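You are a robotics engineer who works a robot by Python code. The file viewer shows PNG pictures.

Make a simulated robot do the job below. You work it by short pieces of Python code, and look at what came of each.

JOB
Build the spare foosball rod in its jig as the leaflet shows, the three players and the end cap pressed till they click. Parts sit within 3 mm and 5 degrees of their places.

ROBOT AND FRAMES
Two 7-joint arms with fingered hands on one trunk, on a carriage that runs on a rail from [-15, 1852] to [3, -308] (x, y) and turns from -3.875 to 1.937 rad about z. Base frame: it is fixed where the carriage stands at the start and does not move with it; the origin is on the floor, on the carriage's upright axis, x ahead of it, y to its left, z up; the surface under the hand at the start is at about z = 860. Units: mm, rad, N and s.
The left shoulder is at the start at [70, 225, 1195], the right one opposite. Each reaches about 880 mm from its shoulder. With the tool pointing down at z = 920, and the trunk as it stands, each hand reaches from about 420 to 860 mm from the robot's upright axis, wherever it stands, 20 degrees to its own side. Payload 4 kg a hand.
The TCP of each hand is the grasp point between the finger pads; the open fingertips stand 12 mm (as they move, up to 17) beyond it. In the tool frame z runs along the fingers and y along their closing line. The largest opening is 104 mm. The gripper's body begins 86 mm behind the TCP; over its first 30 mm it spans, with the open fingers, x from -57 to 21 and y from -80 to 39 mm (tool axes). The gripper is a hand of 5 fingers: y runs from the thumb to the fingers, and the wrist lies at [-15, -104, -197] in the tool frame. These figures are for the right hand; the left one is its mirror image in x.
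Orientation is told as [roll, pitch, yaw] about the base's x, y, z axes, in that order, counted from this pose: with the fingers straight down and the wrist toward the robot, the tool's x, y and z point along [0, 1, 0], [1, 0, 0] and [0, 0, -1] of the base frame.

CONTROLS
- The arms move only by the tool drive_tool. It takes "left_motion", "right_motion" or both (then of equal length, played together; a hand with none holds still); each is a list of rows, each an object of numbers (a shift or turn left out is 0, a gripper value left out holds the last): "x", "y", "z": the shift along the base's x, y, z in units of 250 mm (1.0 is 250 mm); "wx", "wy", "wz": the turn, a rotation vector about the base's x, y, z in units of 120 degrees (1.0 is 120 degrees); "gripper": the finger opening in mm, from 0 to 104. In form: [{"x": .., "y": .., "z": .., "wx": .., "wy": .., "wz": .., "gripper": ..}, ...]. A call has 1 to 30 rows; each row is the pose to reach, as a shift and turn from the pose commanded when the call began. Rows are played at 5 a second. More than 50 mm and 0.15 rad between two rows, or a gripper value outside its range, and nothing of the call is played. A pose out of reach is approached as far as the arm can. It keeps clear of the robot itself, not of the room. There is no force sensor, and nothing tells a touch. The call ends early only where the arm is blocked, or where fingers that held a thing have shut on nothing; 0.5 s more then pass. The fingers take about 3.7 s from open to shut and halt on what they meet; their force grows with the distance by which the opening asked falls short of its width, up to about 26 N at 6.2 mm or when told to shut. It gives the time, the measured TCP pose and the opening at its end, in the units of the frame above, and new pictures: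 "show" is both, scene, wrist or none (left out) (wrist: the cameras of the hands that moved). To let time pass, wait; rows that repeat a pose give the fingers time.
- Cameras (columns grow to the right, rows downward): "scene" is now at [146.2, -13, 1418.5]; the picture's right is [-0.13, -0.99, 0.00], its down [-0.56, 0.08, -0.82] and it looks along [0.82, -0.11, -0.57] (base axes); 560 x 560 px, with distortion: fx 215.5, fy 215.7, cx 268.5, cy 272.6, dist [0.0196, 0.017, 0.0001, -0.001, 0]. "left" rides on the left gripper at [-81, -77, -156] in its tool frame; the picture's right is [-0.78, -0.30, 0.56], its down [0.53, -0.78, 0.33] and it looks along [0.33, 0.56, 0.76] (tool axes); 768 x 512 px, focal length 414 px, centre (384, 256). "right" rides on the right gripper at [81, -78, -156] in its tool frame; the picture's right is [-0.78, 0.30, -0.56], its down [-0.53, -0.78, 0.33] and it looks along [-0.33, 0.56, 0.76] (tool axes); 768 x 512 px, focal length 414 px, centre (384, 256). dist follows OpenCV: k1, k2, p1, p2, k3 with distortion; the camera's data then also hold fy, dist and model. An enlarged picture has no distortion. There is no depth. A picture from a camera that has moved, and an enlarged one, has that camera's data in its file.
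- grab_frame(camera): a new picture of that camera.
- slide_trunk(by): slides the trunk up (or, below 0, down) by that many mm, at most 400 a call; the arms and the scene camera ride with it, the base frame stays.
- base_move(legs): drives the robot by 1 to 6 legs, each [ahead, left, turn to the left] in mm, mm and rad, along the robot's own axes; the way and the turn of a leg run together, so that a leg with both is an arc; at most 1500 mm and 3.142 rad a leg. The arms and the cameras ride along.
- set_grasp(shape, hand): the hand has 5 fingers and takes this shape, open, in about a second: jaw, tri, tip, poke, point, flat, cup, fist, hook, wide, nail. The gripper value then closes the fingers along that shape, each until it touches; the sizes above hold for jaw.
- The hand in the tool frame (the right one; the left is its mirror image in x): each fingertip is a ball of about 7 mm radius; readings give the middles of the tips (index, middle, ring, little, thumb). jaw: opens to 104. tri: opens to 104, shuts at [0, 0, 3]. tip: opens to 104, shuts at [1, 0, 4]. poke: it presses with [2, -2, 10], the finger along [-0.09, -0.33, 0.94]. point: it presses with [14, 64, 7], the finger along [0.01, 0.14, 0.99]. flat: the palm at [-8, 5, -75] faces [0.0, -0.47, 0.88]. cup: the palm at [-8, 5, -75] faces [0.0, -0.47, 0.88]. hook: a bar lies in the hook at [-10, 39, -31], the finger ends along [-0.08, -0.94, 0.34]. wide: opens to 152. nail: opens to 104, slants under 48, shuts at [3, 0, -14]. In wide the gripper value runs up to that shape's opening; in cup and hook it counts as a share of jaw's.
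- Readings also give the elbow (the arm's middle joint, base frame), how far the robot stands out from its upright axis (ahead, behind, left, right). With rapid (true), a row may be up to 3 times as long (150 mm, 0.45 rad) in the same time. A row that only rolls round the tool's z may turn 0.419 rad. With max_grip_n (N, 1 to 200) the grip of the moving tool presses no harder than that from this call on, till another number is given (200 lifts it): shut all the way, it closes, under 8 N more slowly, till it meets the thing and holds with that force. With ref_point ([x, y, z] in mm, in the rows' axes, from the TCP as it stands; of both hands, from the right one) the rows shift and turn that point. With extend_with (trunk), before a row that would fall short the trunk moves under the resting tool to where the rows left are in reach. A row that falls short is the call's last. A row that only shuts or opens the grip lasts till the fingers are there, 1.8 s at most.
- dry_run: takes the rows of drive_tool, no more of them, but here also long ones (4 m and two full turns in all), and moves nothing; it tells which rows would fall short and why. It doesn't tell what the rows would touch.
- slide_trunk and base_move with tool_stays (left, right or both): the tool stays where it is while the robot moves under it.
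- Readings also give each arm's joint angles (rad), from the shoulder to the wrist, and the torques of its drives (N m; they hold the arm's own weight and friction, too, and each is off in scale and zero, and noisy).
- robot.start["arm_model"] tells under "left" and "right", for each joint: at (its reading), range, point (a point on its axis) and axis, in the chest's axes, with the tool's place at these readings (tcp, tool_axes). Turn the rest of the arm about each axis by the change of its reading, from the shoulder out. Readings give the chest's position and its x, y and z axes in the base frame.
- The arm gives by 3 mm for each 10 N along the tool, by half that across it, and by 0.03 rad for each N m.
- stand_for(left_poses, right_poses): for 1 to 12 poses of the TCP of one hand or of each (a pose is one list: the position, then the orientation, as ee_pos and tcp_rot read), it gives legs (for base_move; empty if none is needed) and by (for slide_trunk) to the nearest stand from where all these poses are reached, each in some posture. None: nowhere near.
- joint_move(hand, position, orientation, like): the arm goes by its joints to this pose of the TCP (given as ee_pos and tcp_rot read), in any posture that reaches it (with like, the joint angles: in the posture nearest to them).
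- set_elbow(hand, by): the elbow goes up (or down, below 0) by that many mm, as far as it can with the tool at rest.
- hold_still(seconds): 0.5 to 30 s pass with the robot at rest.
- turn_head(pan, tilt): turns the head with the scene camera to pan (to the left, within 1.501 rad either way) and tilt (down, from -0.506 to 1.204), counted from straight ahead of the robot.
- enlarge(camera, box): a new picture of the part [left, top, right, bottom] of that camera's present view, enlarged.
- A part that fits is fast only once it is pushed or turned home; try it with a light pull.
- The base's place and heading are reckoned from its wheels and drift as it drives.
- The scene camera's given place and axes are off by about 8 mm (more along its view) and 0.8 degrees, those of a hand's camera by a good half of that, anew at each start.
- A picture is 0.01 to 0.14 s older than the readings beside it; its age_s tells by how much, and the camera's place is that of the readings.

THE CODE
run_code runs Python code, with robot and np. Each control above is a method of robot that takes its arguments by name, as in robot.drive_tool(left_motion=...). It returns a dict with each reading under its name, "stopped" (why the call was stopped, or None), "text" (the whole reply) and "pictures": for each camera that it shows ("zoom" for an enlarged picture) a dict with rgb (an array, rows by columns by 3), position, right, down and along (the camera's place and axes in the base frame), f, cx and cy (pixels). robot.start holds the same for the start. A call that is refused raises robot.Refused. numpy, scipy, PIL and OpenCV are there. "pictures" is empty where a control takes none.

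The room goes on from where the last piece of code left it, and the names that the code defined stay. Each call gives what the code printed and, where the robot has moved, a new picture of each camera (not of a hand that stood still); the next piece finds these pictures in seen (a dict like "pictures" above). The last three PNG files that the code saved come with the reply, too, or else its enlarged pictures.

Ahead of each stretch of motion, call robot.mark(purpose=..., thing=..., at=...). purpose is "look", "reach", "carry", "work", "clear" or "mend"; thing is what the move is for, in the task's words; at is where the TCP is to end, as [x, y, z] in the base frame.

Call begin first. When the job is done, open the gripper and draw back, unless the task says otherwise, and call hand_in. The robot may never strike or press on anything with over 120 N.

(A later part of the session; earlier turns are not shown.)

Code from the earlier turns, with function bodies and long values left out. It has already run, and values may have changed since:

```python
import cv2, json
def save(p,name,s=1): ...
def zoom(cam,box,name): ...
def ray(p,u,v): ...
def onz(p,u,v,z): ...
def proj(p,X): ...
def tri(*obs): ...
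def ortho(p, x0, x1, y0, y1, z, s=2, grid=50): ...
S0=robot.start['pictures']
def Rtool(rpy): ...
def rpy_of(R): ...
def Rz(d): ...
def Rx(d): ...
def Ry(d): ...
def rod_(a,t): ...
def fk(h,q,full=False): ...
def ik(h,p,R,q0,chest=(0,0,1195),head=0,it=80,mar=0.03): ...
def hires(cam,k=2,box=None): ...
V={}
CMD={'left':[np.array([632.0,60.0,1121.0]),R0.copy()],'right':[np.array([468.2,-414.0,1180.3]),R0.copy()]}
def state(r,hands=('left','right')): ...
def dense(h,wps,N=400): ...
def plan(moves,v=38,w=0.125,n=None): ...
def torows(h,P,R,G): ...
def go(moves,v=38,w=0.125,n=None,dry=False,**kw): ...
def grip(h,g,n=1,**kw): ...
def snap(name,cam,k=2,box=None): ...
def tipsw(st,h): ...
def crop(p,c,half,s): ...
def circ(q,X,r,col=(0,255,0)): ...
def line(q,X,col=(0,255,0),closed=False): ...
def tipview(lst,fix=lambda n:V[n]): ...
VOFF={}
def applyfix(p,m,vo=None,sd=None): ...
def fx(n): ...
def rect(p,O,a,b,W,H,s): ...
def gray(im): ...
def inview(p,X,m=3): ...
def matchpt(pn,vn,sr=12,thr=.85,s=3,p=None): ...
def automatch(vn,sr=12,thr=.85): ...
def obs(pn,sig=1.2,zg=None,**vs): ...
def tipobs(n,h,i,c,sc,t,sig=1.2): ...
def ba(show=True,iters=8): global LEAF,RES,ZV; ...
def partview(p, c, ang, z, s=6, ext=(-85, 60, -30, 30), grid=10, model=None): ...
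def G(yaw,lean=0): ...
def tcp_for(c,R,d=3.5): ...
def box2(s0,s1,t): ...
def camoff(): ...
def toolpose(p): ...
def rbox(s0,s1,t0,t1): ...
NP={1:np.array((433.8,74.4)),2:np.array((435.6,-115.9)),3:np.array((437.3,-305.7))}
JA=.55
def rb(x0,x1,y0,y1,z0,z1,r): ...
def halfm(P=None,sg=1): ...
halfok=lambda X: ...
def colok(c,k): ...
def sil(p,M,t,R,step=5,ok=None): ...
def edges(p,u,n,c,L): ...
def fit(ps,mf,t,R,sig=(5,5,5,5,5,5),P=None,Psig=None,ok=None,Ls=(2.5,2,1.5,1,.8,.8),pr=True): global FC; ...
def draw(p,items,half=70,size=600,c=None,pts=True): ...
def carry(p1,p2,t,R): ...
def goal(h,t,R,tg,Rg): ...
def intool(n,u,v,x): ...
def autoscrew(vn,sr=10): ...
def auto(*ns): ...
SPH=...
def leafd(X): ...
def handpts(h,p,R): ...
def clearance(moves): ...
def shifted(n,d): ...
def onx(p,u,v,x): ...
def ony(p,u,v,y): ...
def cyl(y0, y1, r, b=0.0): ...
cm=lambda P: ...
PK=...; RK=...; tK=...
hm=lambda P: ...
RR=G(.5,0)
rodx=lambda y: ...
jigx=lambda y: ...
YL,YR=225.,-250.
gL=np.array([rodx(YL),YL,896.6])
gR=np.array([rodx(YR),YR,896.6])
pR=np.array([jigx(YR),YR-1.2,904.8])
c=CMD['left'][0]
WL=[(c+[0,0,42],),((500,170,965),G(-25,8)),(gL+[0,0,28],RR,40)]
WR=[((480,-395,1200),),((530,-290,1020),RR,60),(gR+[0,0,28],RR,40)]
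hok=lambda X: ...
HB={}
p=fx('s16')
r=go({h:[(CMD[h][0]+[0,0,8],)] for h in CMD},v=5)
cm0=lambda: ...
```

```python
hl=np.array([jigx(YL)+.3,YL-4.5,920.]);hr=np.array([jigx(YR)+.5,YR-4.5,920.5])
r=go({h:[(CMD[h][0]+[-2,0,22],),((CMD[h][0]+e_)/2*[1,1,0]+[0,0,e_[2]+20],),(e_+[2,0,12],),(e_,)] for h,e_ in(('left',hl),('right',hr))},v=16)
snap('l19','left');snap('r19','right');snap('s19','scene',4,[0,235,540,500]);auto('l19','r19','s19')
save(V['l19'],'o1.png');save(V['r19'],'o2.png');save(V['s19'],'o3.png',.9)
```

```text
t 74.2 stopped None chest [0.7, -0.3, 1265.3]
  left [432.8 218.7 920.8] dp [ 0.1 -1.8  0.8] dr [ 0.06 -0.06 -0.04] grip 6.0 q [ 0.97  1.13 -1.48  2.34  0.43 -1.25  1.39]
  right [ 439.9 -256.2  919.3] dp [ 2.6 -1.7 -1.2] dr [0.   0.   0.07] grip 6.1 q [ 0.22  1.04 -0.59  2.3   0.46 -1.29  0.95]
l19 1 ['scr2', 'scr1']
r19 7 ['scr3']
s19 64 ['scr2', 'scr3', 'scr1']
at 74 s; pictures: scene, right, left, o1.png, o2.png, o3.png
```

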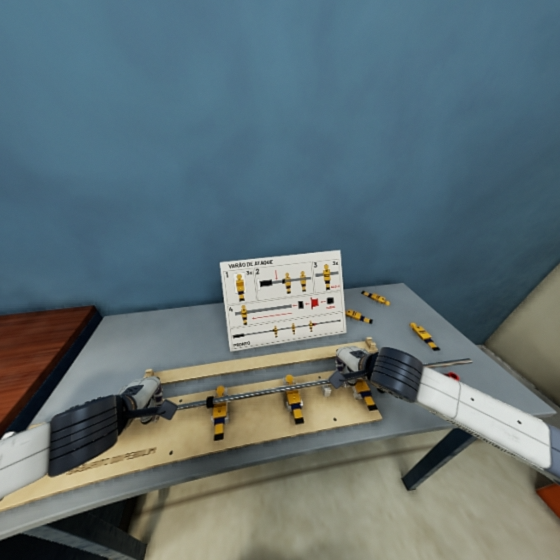

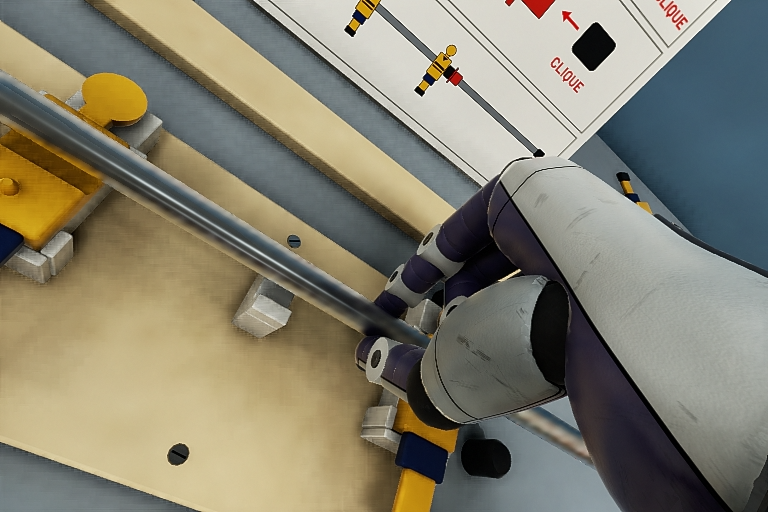

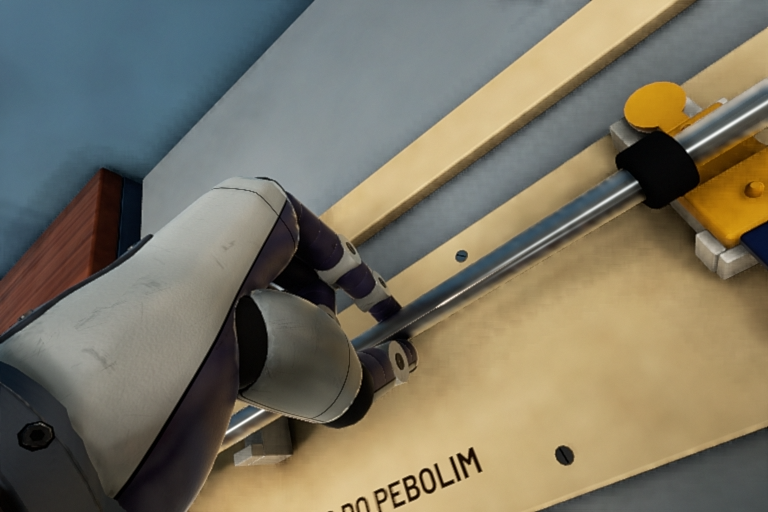

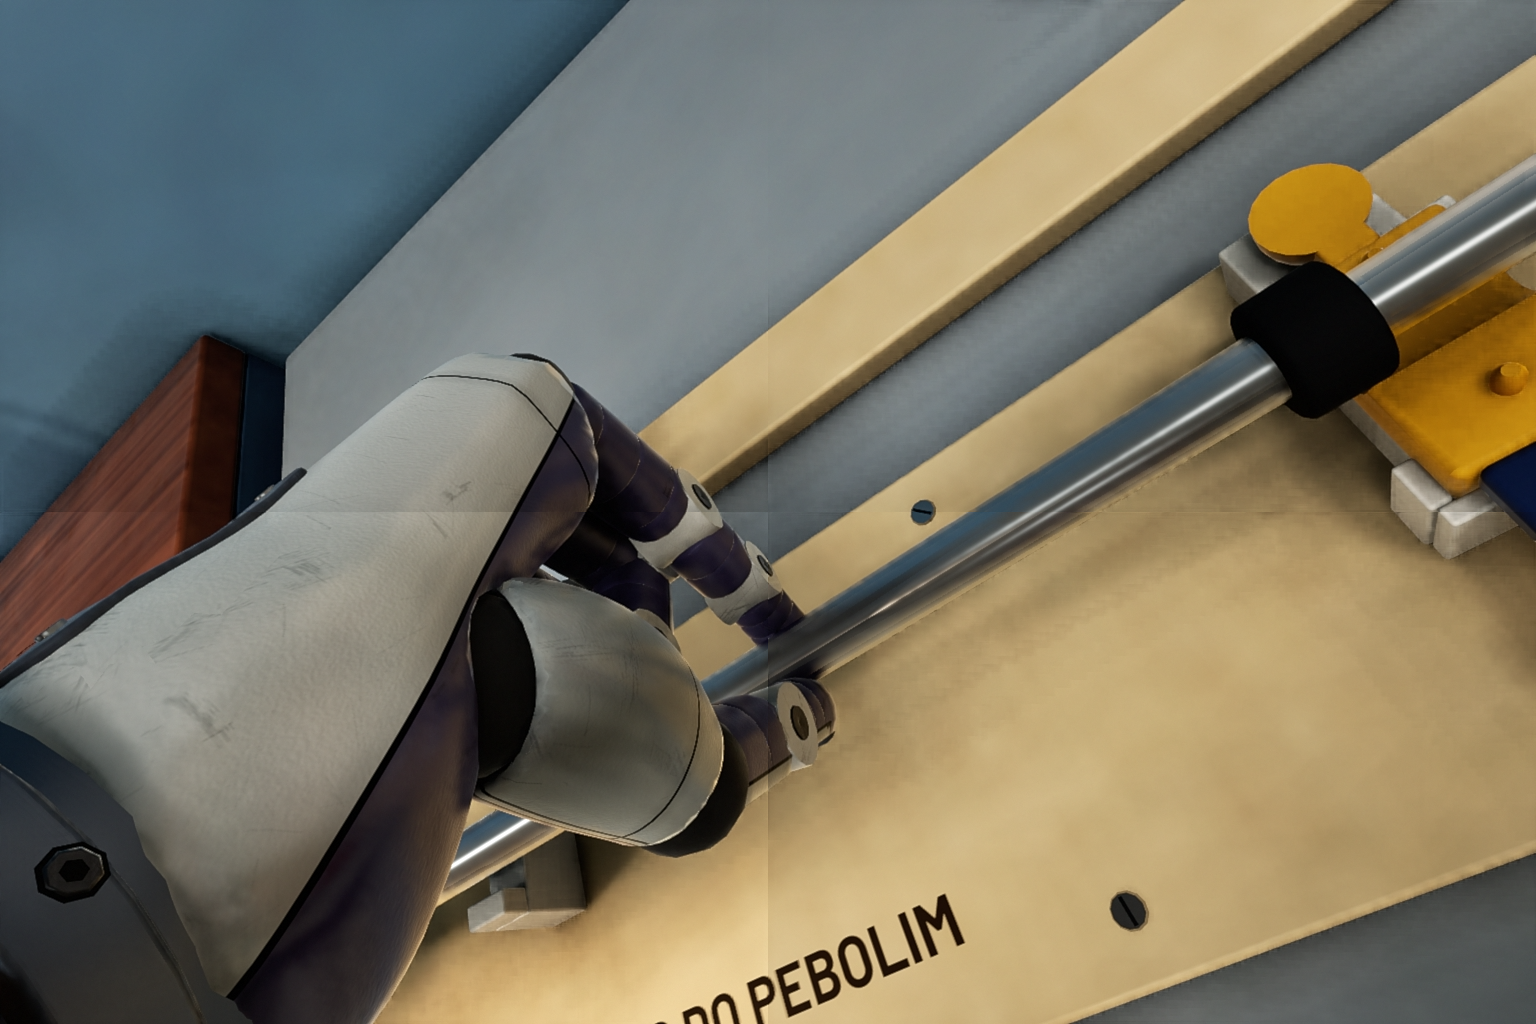

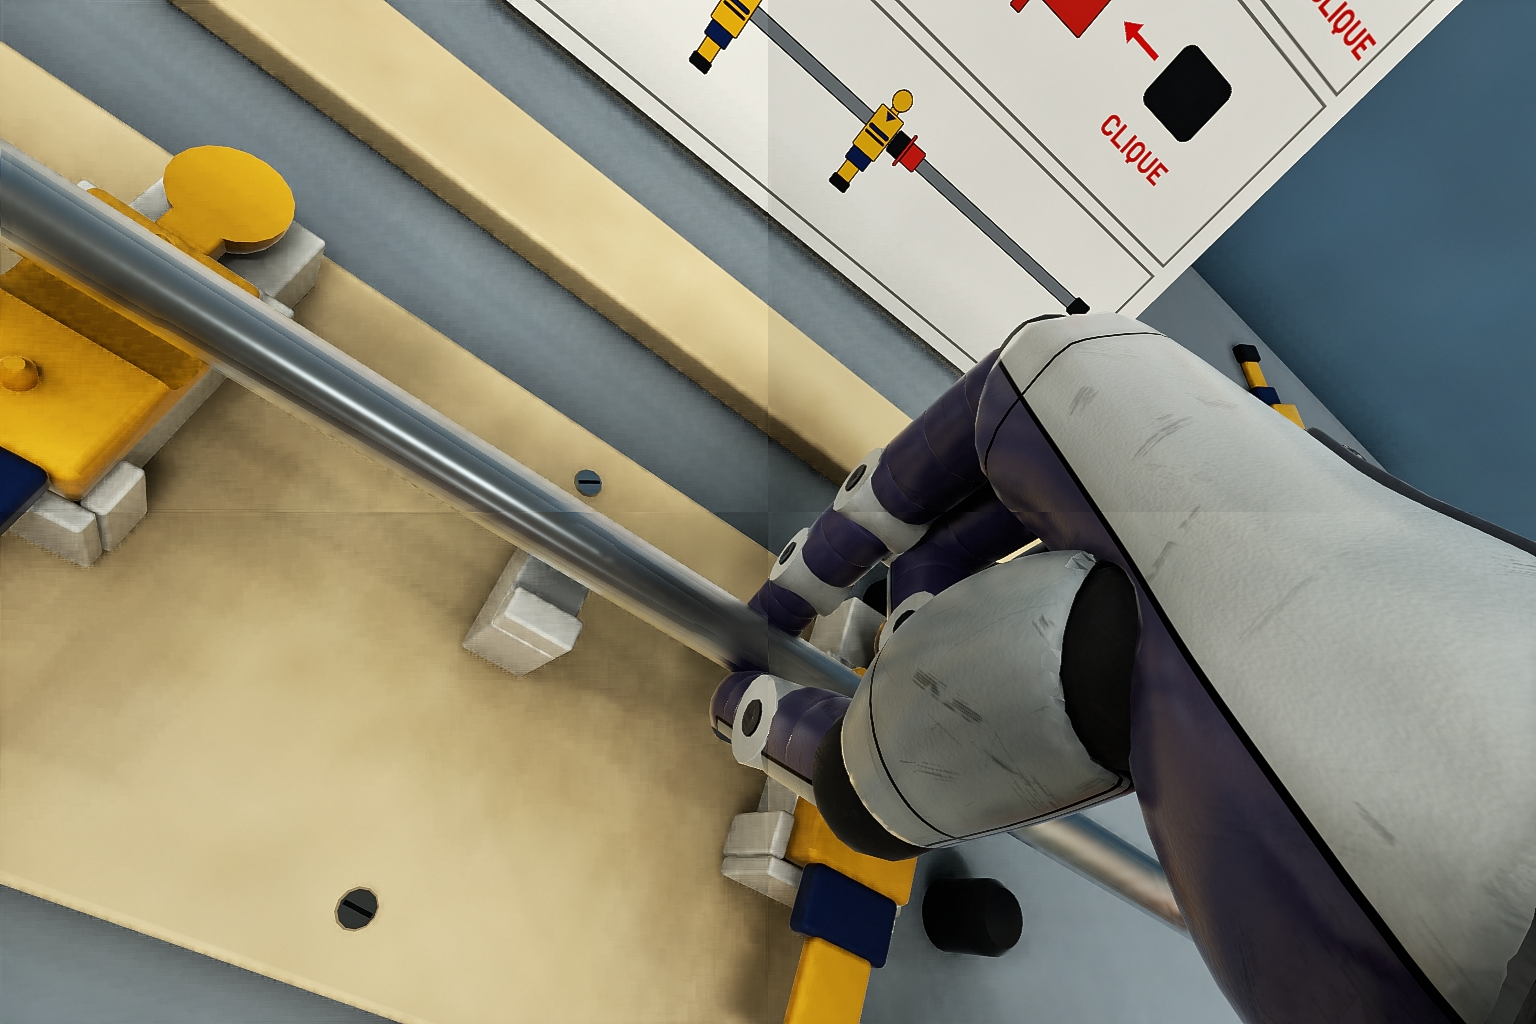

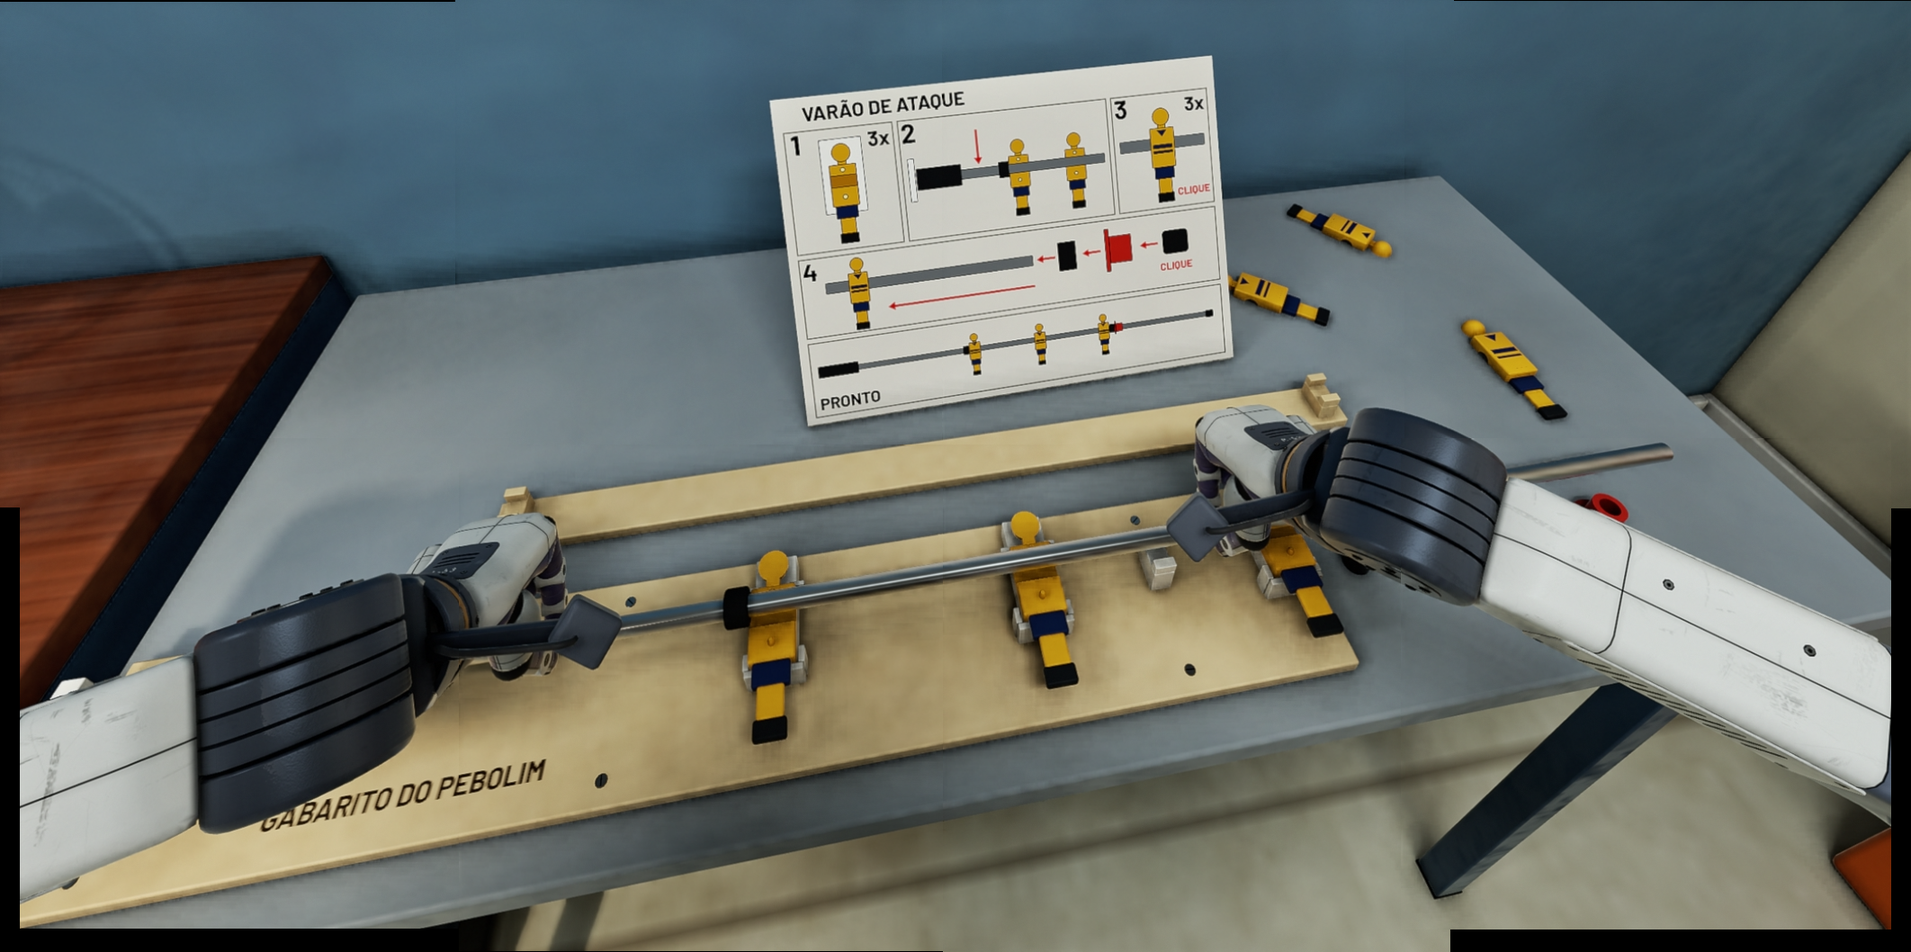

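```python
obs('scr4',r19=(357,909));ba(['l19','r19','s19'])
k19=fit([fx('l19'),fx('s19')],cm0,(434,96,920),RK,(3,5,3,.1,.1,.1))
fit([fx('l19'),fx('s19')],halfm,*HB[1],(2,2,2,.1,.1,3),ok=halfok);fit([fx('r19'),fx('s19')],halfm,*HB[2],(2,2,2,.1,.1,3),ok=halfok);fit([fx('r19'),fx('s16b')],halfm,*HB[3],(2,2,2,.1,.1,3),ok=halfok)
def rodstrip(n,y,xf,z,L=40,s=12):
    p=fx(n) if isinstance(n,str) else n;a=np.array([xf(y-1)-xf(y),-1,0]);a/=np.linalg.norm(a);c=np.array([xf(y),y,z]);d=c-p['position'];d-=a*(d@a);d/=np.linalg.norm(d);b=np.cross(a,d);b*=-np.sign(b[0])
    im=rect(p,c-a*L/2-b*13,a,b,L,26,s).copy()
    for k in(-7,7):
        for x0 in(0,im.shape[1]//2-15,im.shape[1]-30):cv2.line(im,(x0,int((13+k)*s)),(x0+30,int((13+k)*s)),(255,0,255),1)
    cv2.putText(im,'%s y=%d up=(%.2f,%.2f)'%(n if isinstance(n,str) else '',y,-b[0],-b[2]),(2,16),0,.55,(0,255,0),2);return im
ims=[rodstrip(n,y,jigx,920) for n,y in(('l19',140),('s19',135),('l19',190),('r19',-175),('s19',-175),('s19',-600))]
save(np.vstack([np.hstack(ims[:3]),np.hstack(ims[3:])]),'o1.png')
```

```text
scene [ 0.1 -2.5 -3.4  3.6  6.9 16.   0.9] sd [1.1 1.1 1.2 1.7 1.4 0.9 1.8]
left [-0.9 -0.5 -1.6 -1.6 -3.   5.1 -0.2] sd [0.5 0.4 0.7 1.2 1.4 1.1 2. ]
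right [-1.5  2.3  9.1 -7.   1.8  1.9 -1.1] sd [0.5 0.6 0.8 1.9 1.4 1.1 2.2]
z {'board': (np.float64(871.6), np.float64(0.7)), 'cr': (np.float64(894.7), np.float64(0.9)), 'peg': (np.float64(875.7), np.float64(0.8))} leaf [692.8 -10.4 173.3] stands {}
  l19 3 med 0.18 off [-0.5 -0.1 -0.6 -0.1  0.6  0.3] {}
  r19 9 med 0.19 off [-0.6  0.7 -0.  -0.3  0.   0.4] {}
  s19 67 med 0.06 off [ 0.1 -0.  -0.1  0.   0.1  0. ] {}
pos [432.88  96.32 920.1 ] rpy [0.   0.   0.45] sd [0.23 0.14 0.45 0.1  0.1  0.1 ] n 97 rms 0.61
pos [433.41  74.99 902.7 ] rpy [-0.    0.01  0.42] sd [0.2  0.09 0.33 0.1  0.09 0.13] n 193 rms 0.57
pos [ 435.37 -115.92  902.37] rpy [0.   0.01 0.23] sd [0.19 0.09 0.31 0.1  0.09 0.13] n 200 rms 0.54
pos [ 437.86 -306.31  901.71] rpy [ 0.01 -0.01  0.21] sd [0.16 0.21 0.33 0.1  0.09 0.13] n 272 rms 0.48
at 74 s; pictures: o1.png
```

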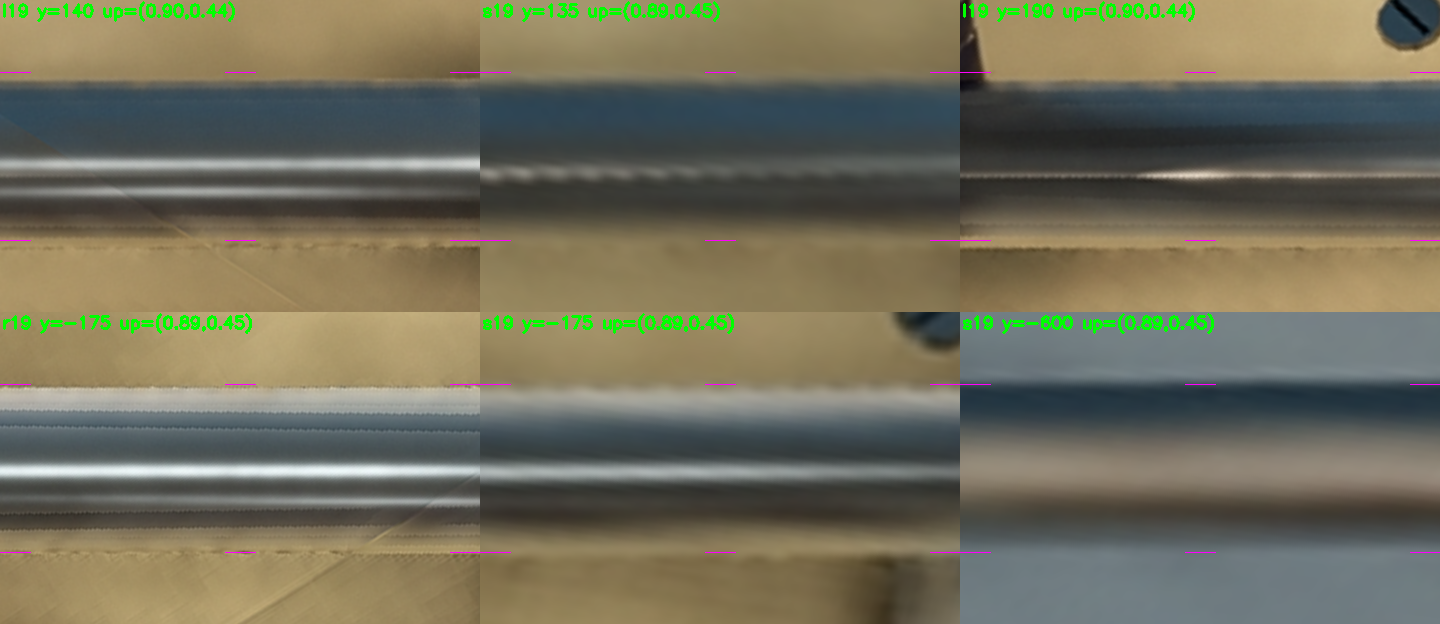

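```python
r=go({h:[(CMD[h][0]+[dx,3.0,-3],),(CMD[h][0]+[dx,4.3,-11],),(CMD[h][0]+[dx,4.4,-17.2],)] for h,dx in(('left',.8),('right',.5))},v=4)
snap('l20','left');snap('r20','right');snap('s20','scene',4,[0,235,540,500]);auto('l20','r20','s20');ba(['l20','r20'])
k20=fit([fx('l20'),fx('s20')],cm0,(433.6,100.5,903),RK,(3,5,3,.1,.1,.1))
fit([fx('l20'),fx('s20')],halfm,*HB[1],(2,2,2,1,1,3),ok=halfok);fit([fx('r20'),fx('s20')],halfm,*HB[2],(2,2,2,1,1,3),ok=halfok);fit([fx('r20'),fx('s20')],halfm,*HB[3],(2,2,2,1,1,3),ok=halfok)
ims=[rodstrip(n,y,jigx,903) for n,y in(('l20',140),('s20',135),('l20',190),('r20',-175),('s20',-175),('s20',-600))]
save(np.vstack([np.hstack(ims[:3]),np.hstack(ims[3:])]),'o1.png')
save(np.hstack([crop(V['l20'],(1286,300),250,1.6)['rgb'],crop(V['r20'],(330,400),330,400/330)['rgb'][:800]]),'o2.png')
```

```text
t 76.7 stopped None chest [0.5, -0.5, 1265.3]
  left [433.9 224.7 903.3] dp [ 0.4 -0.2  0.5] dr [ 0.17 -0.06 -0.21] grip 6.1 q [ 0.94  1.13 -1.49  2.3   0.39 -1.21  1.4 ]
  right [ 437.9 -250.4  903.3] dp [ 0.1 -0.3  0. ] dr [0.   0.   0.07] grip 6.1 q [ 0.2   1.02 -0.61  2.28  0.41 -1.26  0.95]
l20 1 ['scr2', 'scr1']
r20 5 ['scr3', 'scr4']
s20 63 ['scr2', 'scr3', 'scr1']
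scene [-0.1 -2.7 -3.5  3.3  7.2 16.1  1.2] sd [1.  1.  1.1 1.6 1.4 0.9 1.7]
left [-0.8 -0.4 -1.7 -1.8 -3.   5.1 -0.1] sd [0.5 0.4 0.7 1.1 1.4 1.  2. ]
right [-1.6  2.2  9.2 -7.5  1.9  2.  -1.3] sd [0.5 0.6 0.8 1.8 1.3 1.  2.1]
z {'board': (np.float64(871.6), np.float64(0.7)), 'cr': (np.float64(894.8), np.float64(0.8)), 'peg': (np.float64(875.7), np.float64(0.8))} leaf [692.8 -10.4 173.3] stands {}
  l20 3 med 0.21 off [-0.5 -0.3  0.3 -0.1  0.2  0.8] {}
  r20 7 med 0.17 off [ 0.5  0.  -0.6 -0.1  0.  -0.3] {}
pos [433.82 100.66 903.62] rpy [0.01 0.   0.45] sd [0.24 0.15 0.47 0.1  0.1  0.1 ] n 97 rms 0.67
pos [433.6   75.1  902.54] rpy [0.13 0.09 0.48] sd [0.17 0.09 0.3  0.74 0.25 0.13] n 224 rms 0.58
pos [ 435.17 -115.78  902.67] rpy [-0.49  0.15  0.12] sd [0.2  0.1  0.34 0.73 0.26 0.14] n 223 rms 0.67
pos [ 437.28 -306.28  901.77] rpy [0.77 0.17 0.16] sd [0.21 0.58 0.65 0.66 0.64 0.55] n 123 rms 0.36
at 77 s; pictures: scene, right, left, o1.png, o2.png
```

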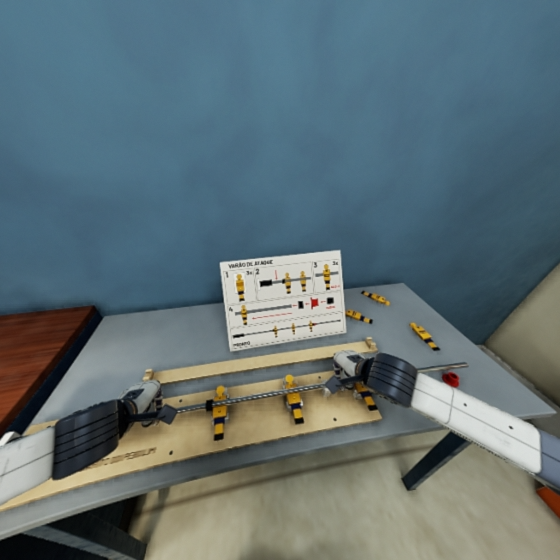

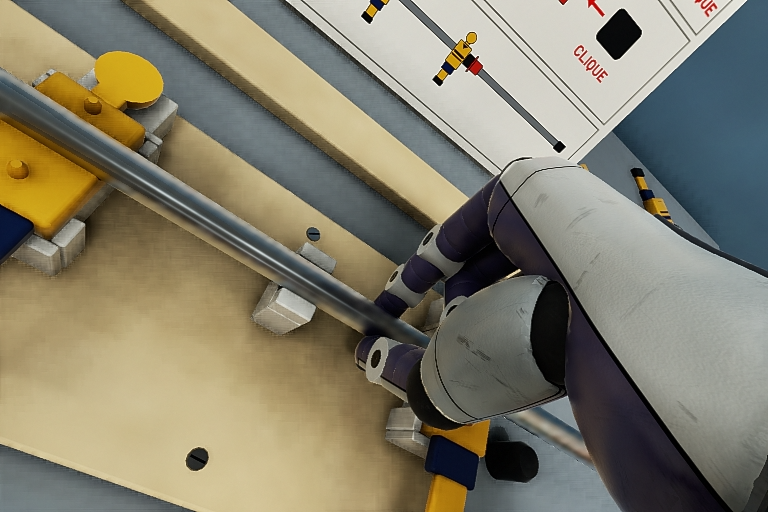

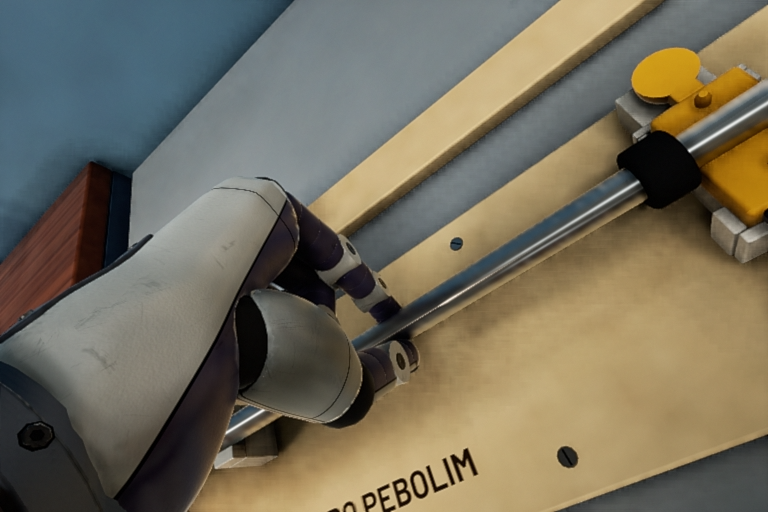

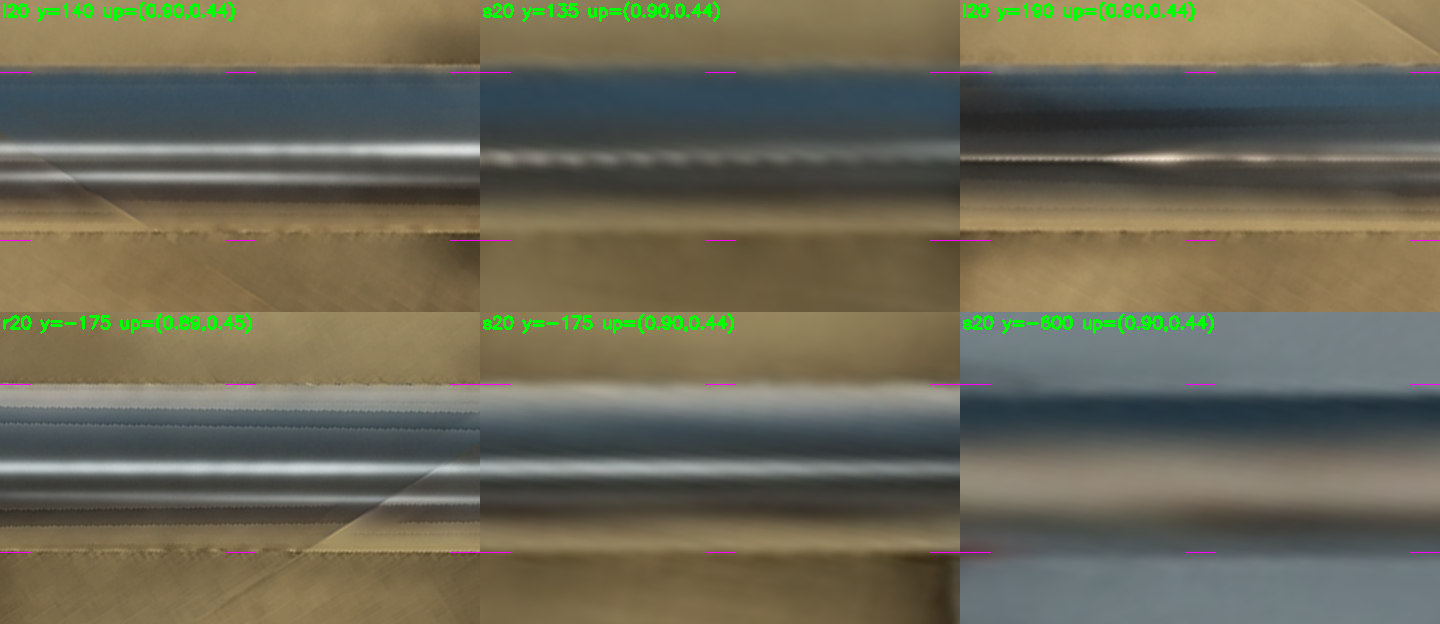

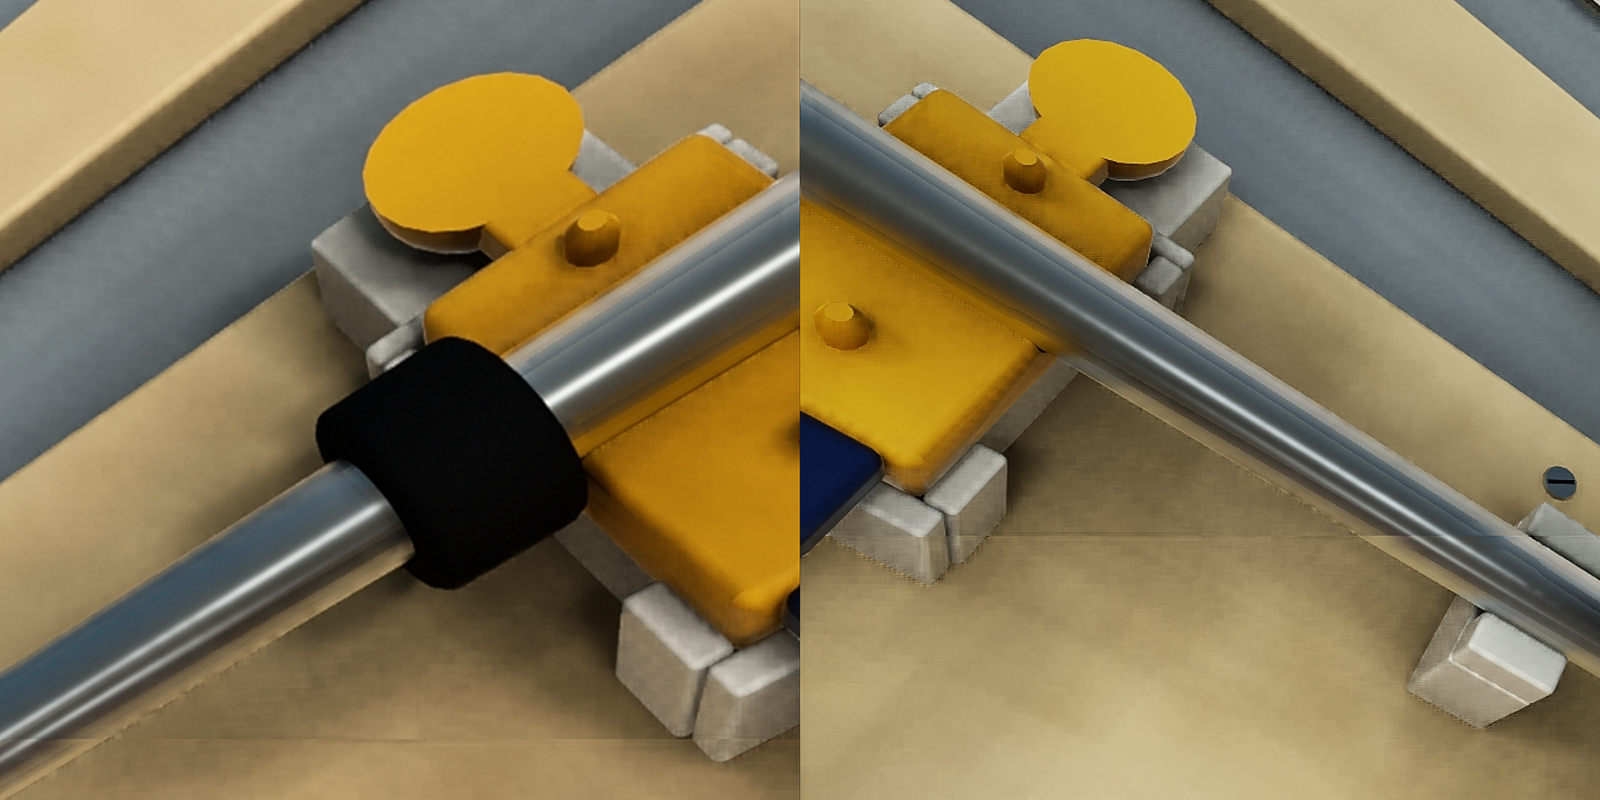

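```python
front=lambda:halfm(None,-1)
F={}
for k,c,a,vs in((1,(718,-422),51,('r7','r0','s19')),(2,(778,-582),-141,('r7','s19','s1')),(3,(594,-628),-1,('s19','r7','l7'))):
    F[k]=fit([fx(n) for n in vs],front,(*c,859.3),Rz(a),(8,8,.7,.1,.1,6),ok=halfok,Ls=(7,6,5,5,4,4,3,3,2,1.5,1,1))
save(np.vstack([np.hstack([draw(fx(n),[(front(),*F[k])],85,500,c=F[k][0]-12*F[k][1][:,0]) for k in F]) for n in('r7','s19')]),'o1.png')
print('orange',onz(S0['scene'],548,487,0),'corner',onz(fx('s19'),1878,440,0),'table far',onz(fx('s19'),1600,197,859.3),'cabinet',tri((fx('s16'),360,284),(fx('l19'),205,334)))
```

```text
pos [ 708.38 -430.31  858.83] rpy [ 0.02  0.01 50.62] sd [0.28 0.16 0.41 0.1  0.1  0.17] n 306 rms 0.62
pos [ 778.74 -585.22  859.13] rpy [  -0.02   -0.01 -140.59] sd [0.4  0.31 0.41 0.1  0.1  0.28] n 284 rms 0.56
pos [ 590.09 -628.41  859.91] rpy [0.02 0.04 0.4 ] sd [0.21 0.28 0.29 0.1  0.09 0.2 ] n 283 rms 0.67
orange [  324.539 -1317.585     0.   ] corner [ 1029.306 -1809.941     0.   ] table far [ 870.122 -765.78   859.3  ] cabinet (array([890.16 , 577.175, 899.4  ]), [0.6, 0.6])
at 77 s; pictures: o1.png
```

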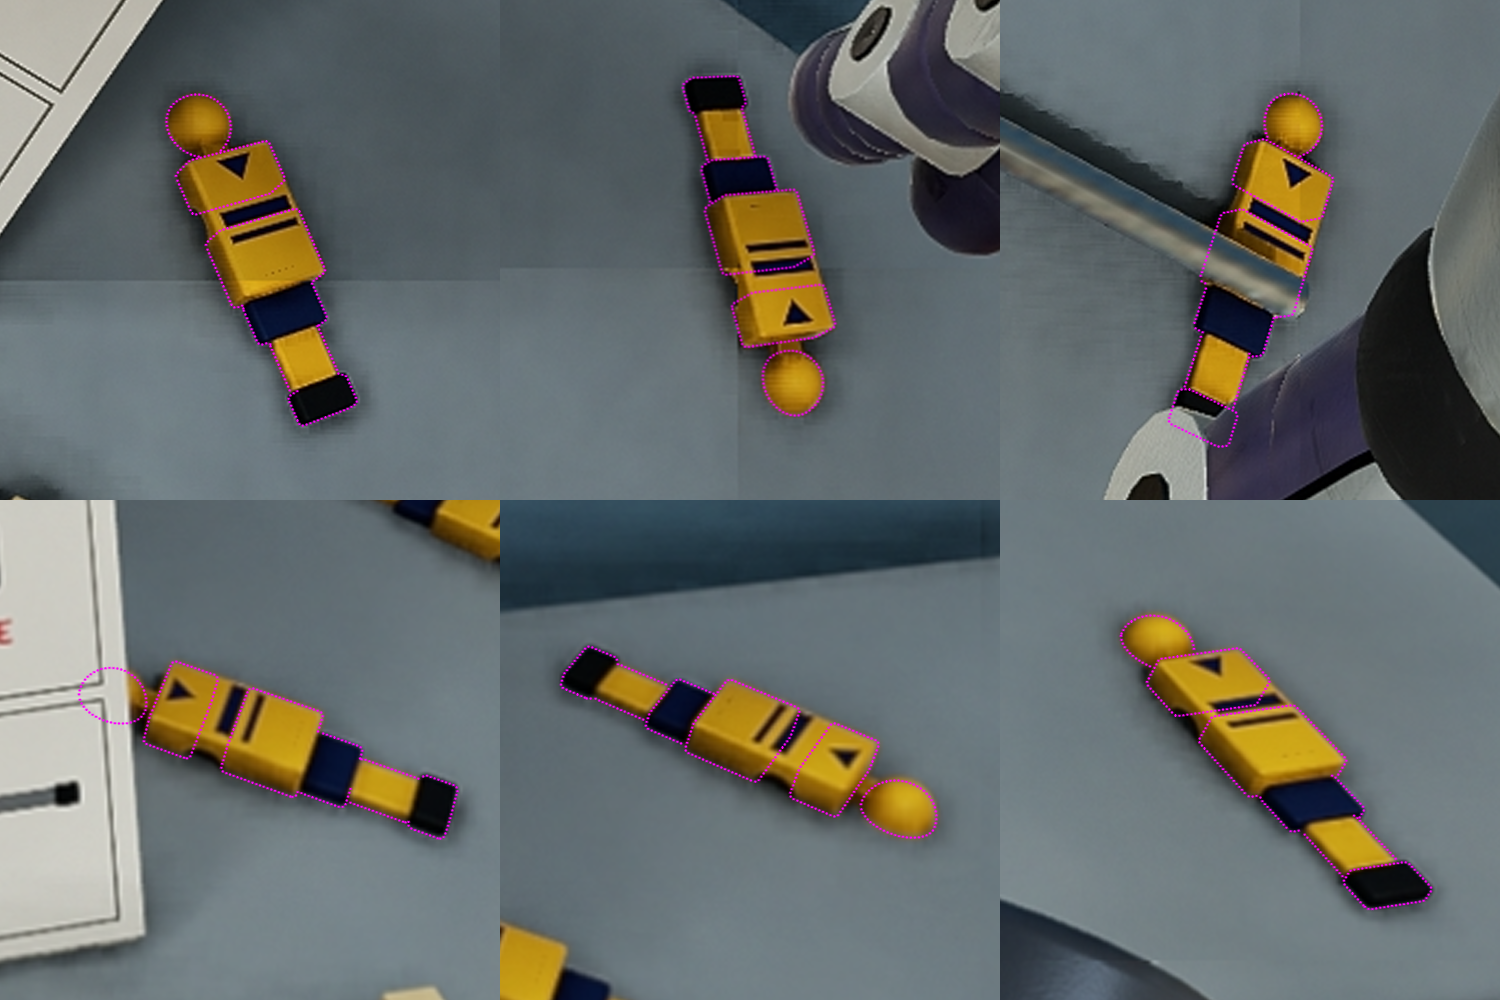

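```python
def ang(R): return np.degrees(np.arctan2(R[1,0],R[0,0]))
def fgrasp(k,s,lean):
    R=G(ang(F[k][1])+90,lean);c=F[k][0]+s*F[k][1][:,0];c[2]=867.8;return tcp_for(c,R),R
def npose(i,s,lean): R=G(90+JA,lean);return tcp_for((NP[i][0]+s,NP[i][1],911),R),R
T={'F1':fgrasp(1,-16,20),'F2':fgrasp(2,-16,-25),'F3':fgrasp(3,-20,0),'n1':npose(1,-20,0),'n2':npose(2,-16,20),'n3':npose(3,-16,-25),'n3v':npose(3,0,0),
 'ring':((503,-325,875),G(135,45)),'bear':((422,-588,878),G(90,45)),'bear2':((422,-588,878),G(160,45)),'cap':((423,-374,875),G(110,45)),'thr':((441,-655,905),G(0,-45)),'sl':((438,-335,905),G(0,-25))}
for k,(p_,R_) in T.items(): X=handpts('right',np.array(p_,float),R_);print(k,'leaf',(leafd(X)-SPH[:,3]).min().round(),end='; ')
print();print(' '*14,' '.join('%5s'%k for k in T))
for head in (0,10,20,30):
  for cy in (-200,-250,-300):
    for cz in (1265,):
        out=[]
        for nm,(p_,R_) in T.items():
            q,e_,m,el,wr=ik('right',p_,R_,[.9,.7,-1.2,1.5,1.,-1.2,0],(3,cy,cz),head,it=70)
            out.append('%5.2f'%m if e_<1 else 'x%4.0f'%e_)
        print('%3d %4d %5d'%(head,cy,cz),' '.join(out))
```

```text
F1 leaf 35.0; F2 leaf 115.0; F3 leaf 219.0; n1 leaf 176.0; n2 leaf 186.0; n3 leaf 147.0; n3v leaf 161.0; ring leaf 81.0; bear leaf 253.0; bear2 leaf 268.0; cap leaf 165.0; thr leaf 315.0; sl leaf 146.0; 
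                  F1    F2    F3    n1    n2    n3   n3v  ring  bear bear2   cap   thr    sl
  0 -200  1265 x  56  0.70  0.48  0.21  0.52  0.65  0.59  0.68 x  27 x  15  0.43  0.76  0.26
  0 -250  1265 x  49  0.78  0.56  0.05  0.62  0.68  0.61  0.78  0.51  0.04  0.40  0.72  0.27
  0 -300  1265 x  45  0.76  0.63 x 104  0.50  0.70  0.65  0.87  0.42  0.12  0.39  0.63  0.31
 10 -200  1265 x  20  0.95  0.56  0.42  0.38  0.73  0.46  0.64  0.59 x  19  0.35  0.05  0.16
 10 -250  1265 x  11  1.03  0.65  0.27  0.49  0.75  0.47  0.73  0.41  0.03  0.31  0.03  0.16
 10 -300  1265 x  30  1.00  0.73  0.11  0.61  0.77  0.50  0.73  0.37  0.12  0.29  0.03  0.19
 20 -200  1265  0.30  1.12  0.58  0.63  0.26  0.61  0.35  0.47  0.20 x  31  0.31  0.20  0.09
 20 -250  1265  0.37  1.09  0.59  0.49  0.36  0.61  0.35  0.62  0.12 x  11  0.25  0.20  0.07
 20 -300  1265  0.43  1.00  0.66  0.34  0.48  0.64  0.37  0.61  0.35 x  42  0.22  0.20  0.09
 30 -200  1265  0.36  1.07  0.05  0.72  0.14  0.52  0.26 x  24  0.14 x 200  0.29  0.64  0.04
 30 -250  1265  0.43  1.04  0.14  0.71  0.23  0.50  0.25  0.16  0.12 x 180  0.22  0.73 x   7
 30 -300  1265  0.49  1.04  0.22  0.57  0.35  0.52  0.26  0.52  0.37 x 159  0.17  0.68 x   6
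at 77 s; pictures: none, as the robot has not moved
```

```python
cl,cr=CMD['left'][0],CMD['right'][0]
M={'left':[(cl+[0,0,35],),((480,340,1020),G(-5,0))],'right':[(cr+[0,0,35],),((450,-440,990),G(65,0),50)]}
d=go(M,dry=True)
robot.mark(purpose='clear',thing='rod',at=[450,-440,990])
r=grip(['left','right'],32)
if 'every row is in reach' in d['text']:
    r=go(M);print(r['left_elbow'],r['right_elbow'],r['stands out'])
snap('l21','left');snap('r21','right');snap('s21','scene',4,[0,235,540,500]);auto('l21','r21','s21');ba(['l21','r21'])
k21=fit([fx('s21')],cm0,(433.6,100.5,902.6),RK,(3,5,.1,.1,.1,.1))
save(V['l21'],'o1.png');save(V['r21'],'o2.png');save(V['s21'],'o3.png',.9)
```

```text
18 rows; every row is in reach
left fingertips at the last pose, as now bent (base frame): [[489.0, 338.0, 1016.0], [478.0, 349.0, 1079.0], [477.0, 365.0, 1085.0], [477.0, 377.0, 1090.0], [468.0, 340.0, 1018.0]]
right fingertips at the last pose, as now bent (base frame): [[453.0, -432.0, 986.0], [456.0, -446.0, 1049.0], [471.0, -454.0, 1056.0], [481.0, -461.0, 1061.0], [445.0, -452.0, 988.0]]
t 78.0 stopped None chest [-0.4, 0.8, 1264.7]
  left [434.3 224.9 901.3] dp [ 0.8 -0.  -1.5] dr [ 0.17 -0.06 -0.1 ] grip 33.4 q [ 0.93  1.13 -1.49  2.3   0.38 -1.21  1.4 ]
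  right [ 437.8 -250.4  903.2] dp [-0.  -0.3 -0.1] dr [0.   0.   0.07] grip 33.7 q [ 0.2   1.02 -0.61  2.28  0.41 -1.26  0.95]
t 82.3 stopped None chest [0.0, 1.1, 1265.8]
  left [ 481.1  340.6 1021.1] dp [1.1 0.6 1.1] dr [ 0.18  0.04 -0.16] grip 32.7 q [ 1.13  1.45 -1.28  2.18  1.01 -0.99  0.78]
  right [ 449.1 -437.8  990. ] dp [-0.9  2.2  0. ] dr [0.05 0.1  0.03] grip 49.0 q [ 0.29  1.46 -0.42  1.66  2.04 -1.14 -1.17]
[127.2, 560.6, 1245.6] [101.5, -560.4, 1227.4] [528.0, 228.0, 2073.0, 622.0]
l21 1 ['scr2', 'scr0']
r21 23 ['scr3', 'scr4']
s21 66 ['scr2', 'scr3', 'scr4', 'scr0', 'scr1', 'scr5']
scene [-0.7 -2.7 -3.2  3.2  8.1 16.1  0.6] sd [0.9 1.  1.  1.5 1.2 0.8 1.5]
left [-0.9 -0.5 -2.  -1.4 -2.7  5.3  0.3] sd [0.4 0.4 0.7 1.1 1.2 1.  1.8]
right [-1.9  2.5  8.9 -7.5  2.8  2.3 -1.5] sd [0.5 0.5 0.8 1.4 1.1 0.9 1.9]
z {'board': (np.float64(871.9), np.float64(0.6)), 'cr': (np.float64(895.0), np.float64(0.8)), 'peg': (np.float64(875.9), np.float64(0.7))} leaf [692.4 -10.2 173. ] stands {}
  l21 3 med 0.09 off [ 0.4  0.1  0.1  0.4 -0.5  0.2] {}
  r21 25 med 0.17 off [ 0.3 -1.  -0.6  0.2 -0.6 -0.4] {}
pos [433.97 100.74 902.6 ] rpy [-0.01  0.    0.45] sd [0.24 0.27 0.1  0.1  0.1  0.1 ] n 36 rms 0.65
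at 82 s; pictures: scene, right, left, o1.png, o2.png, o3.png
```

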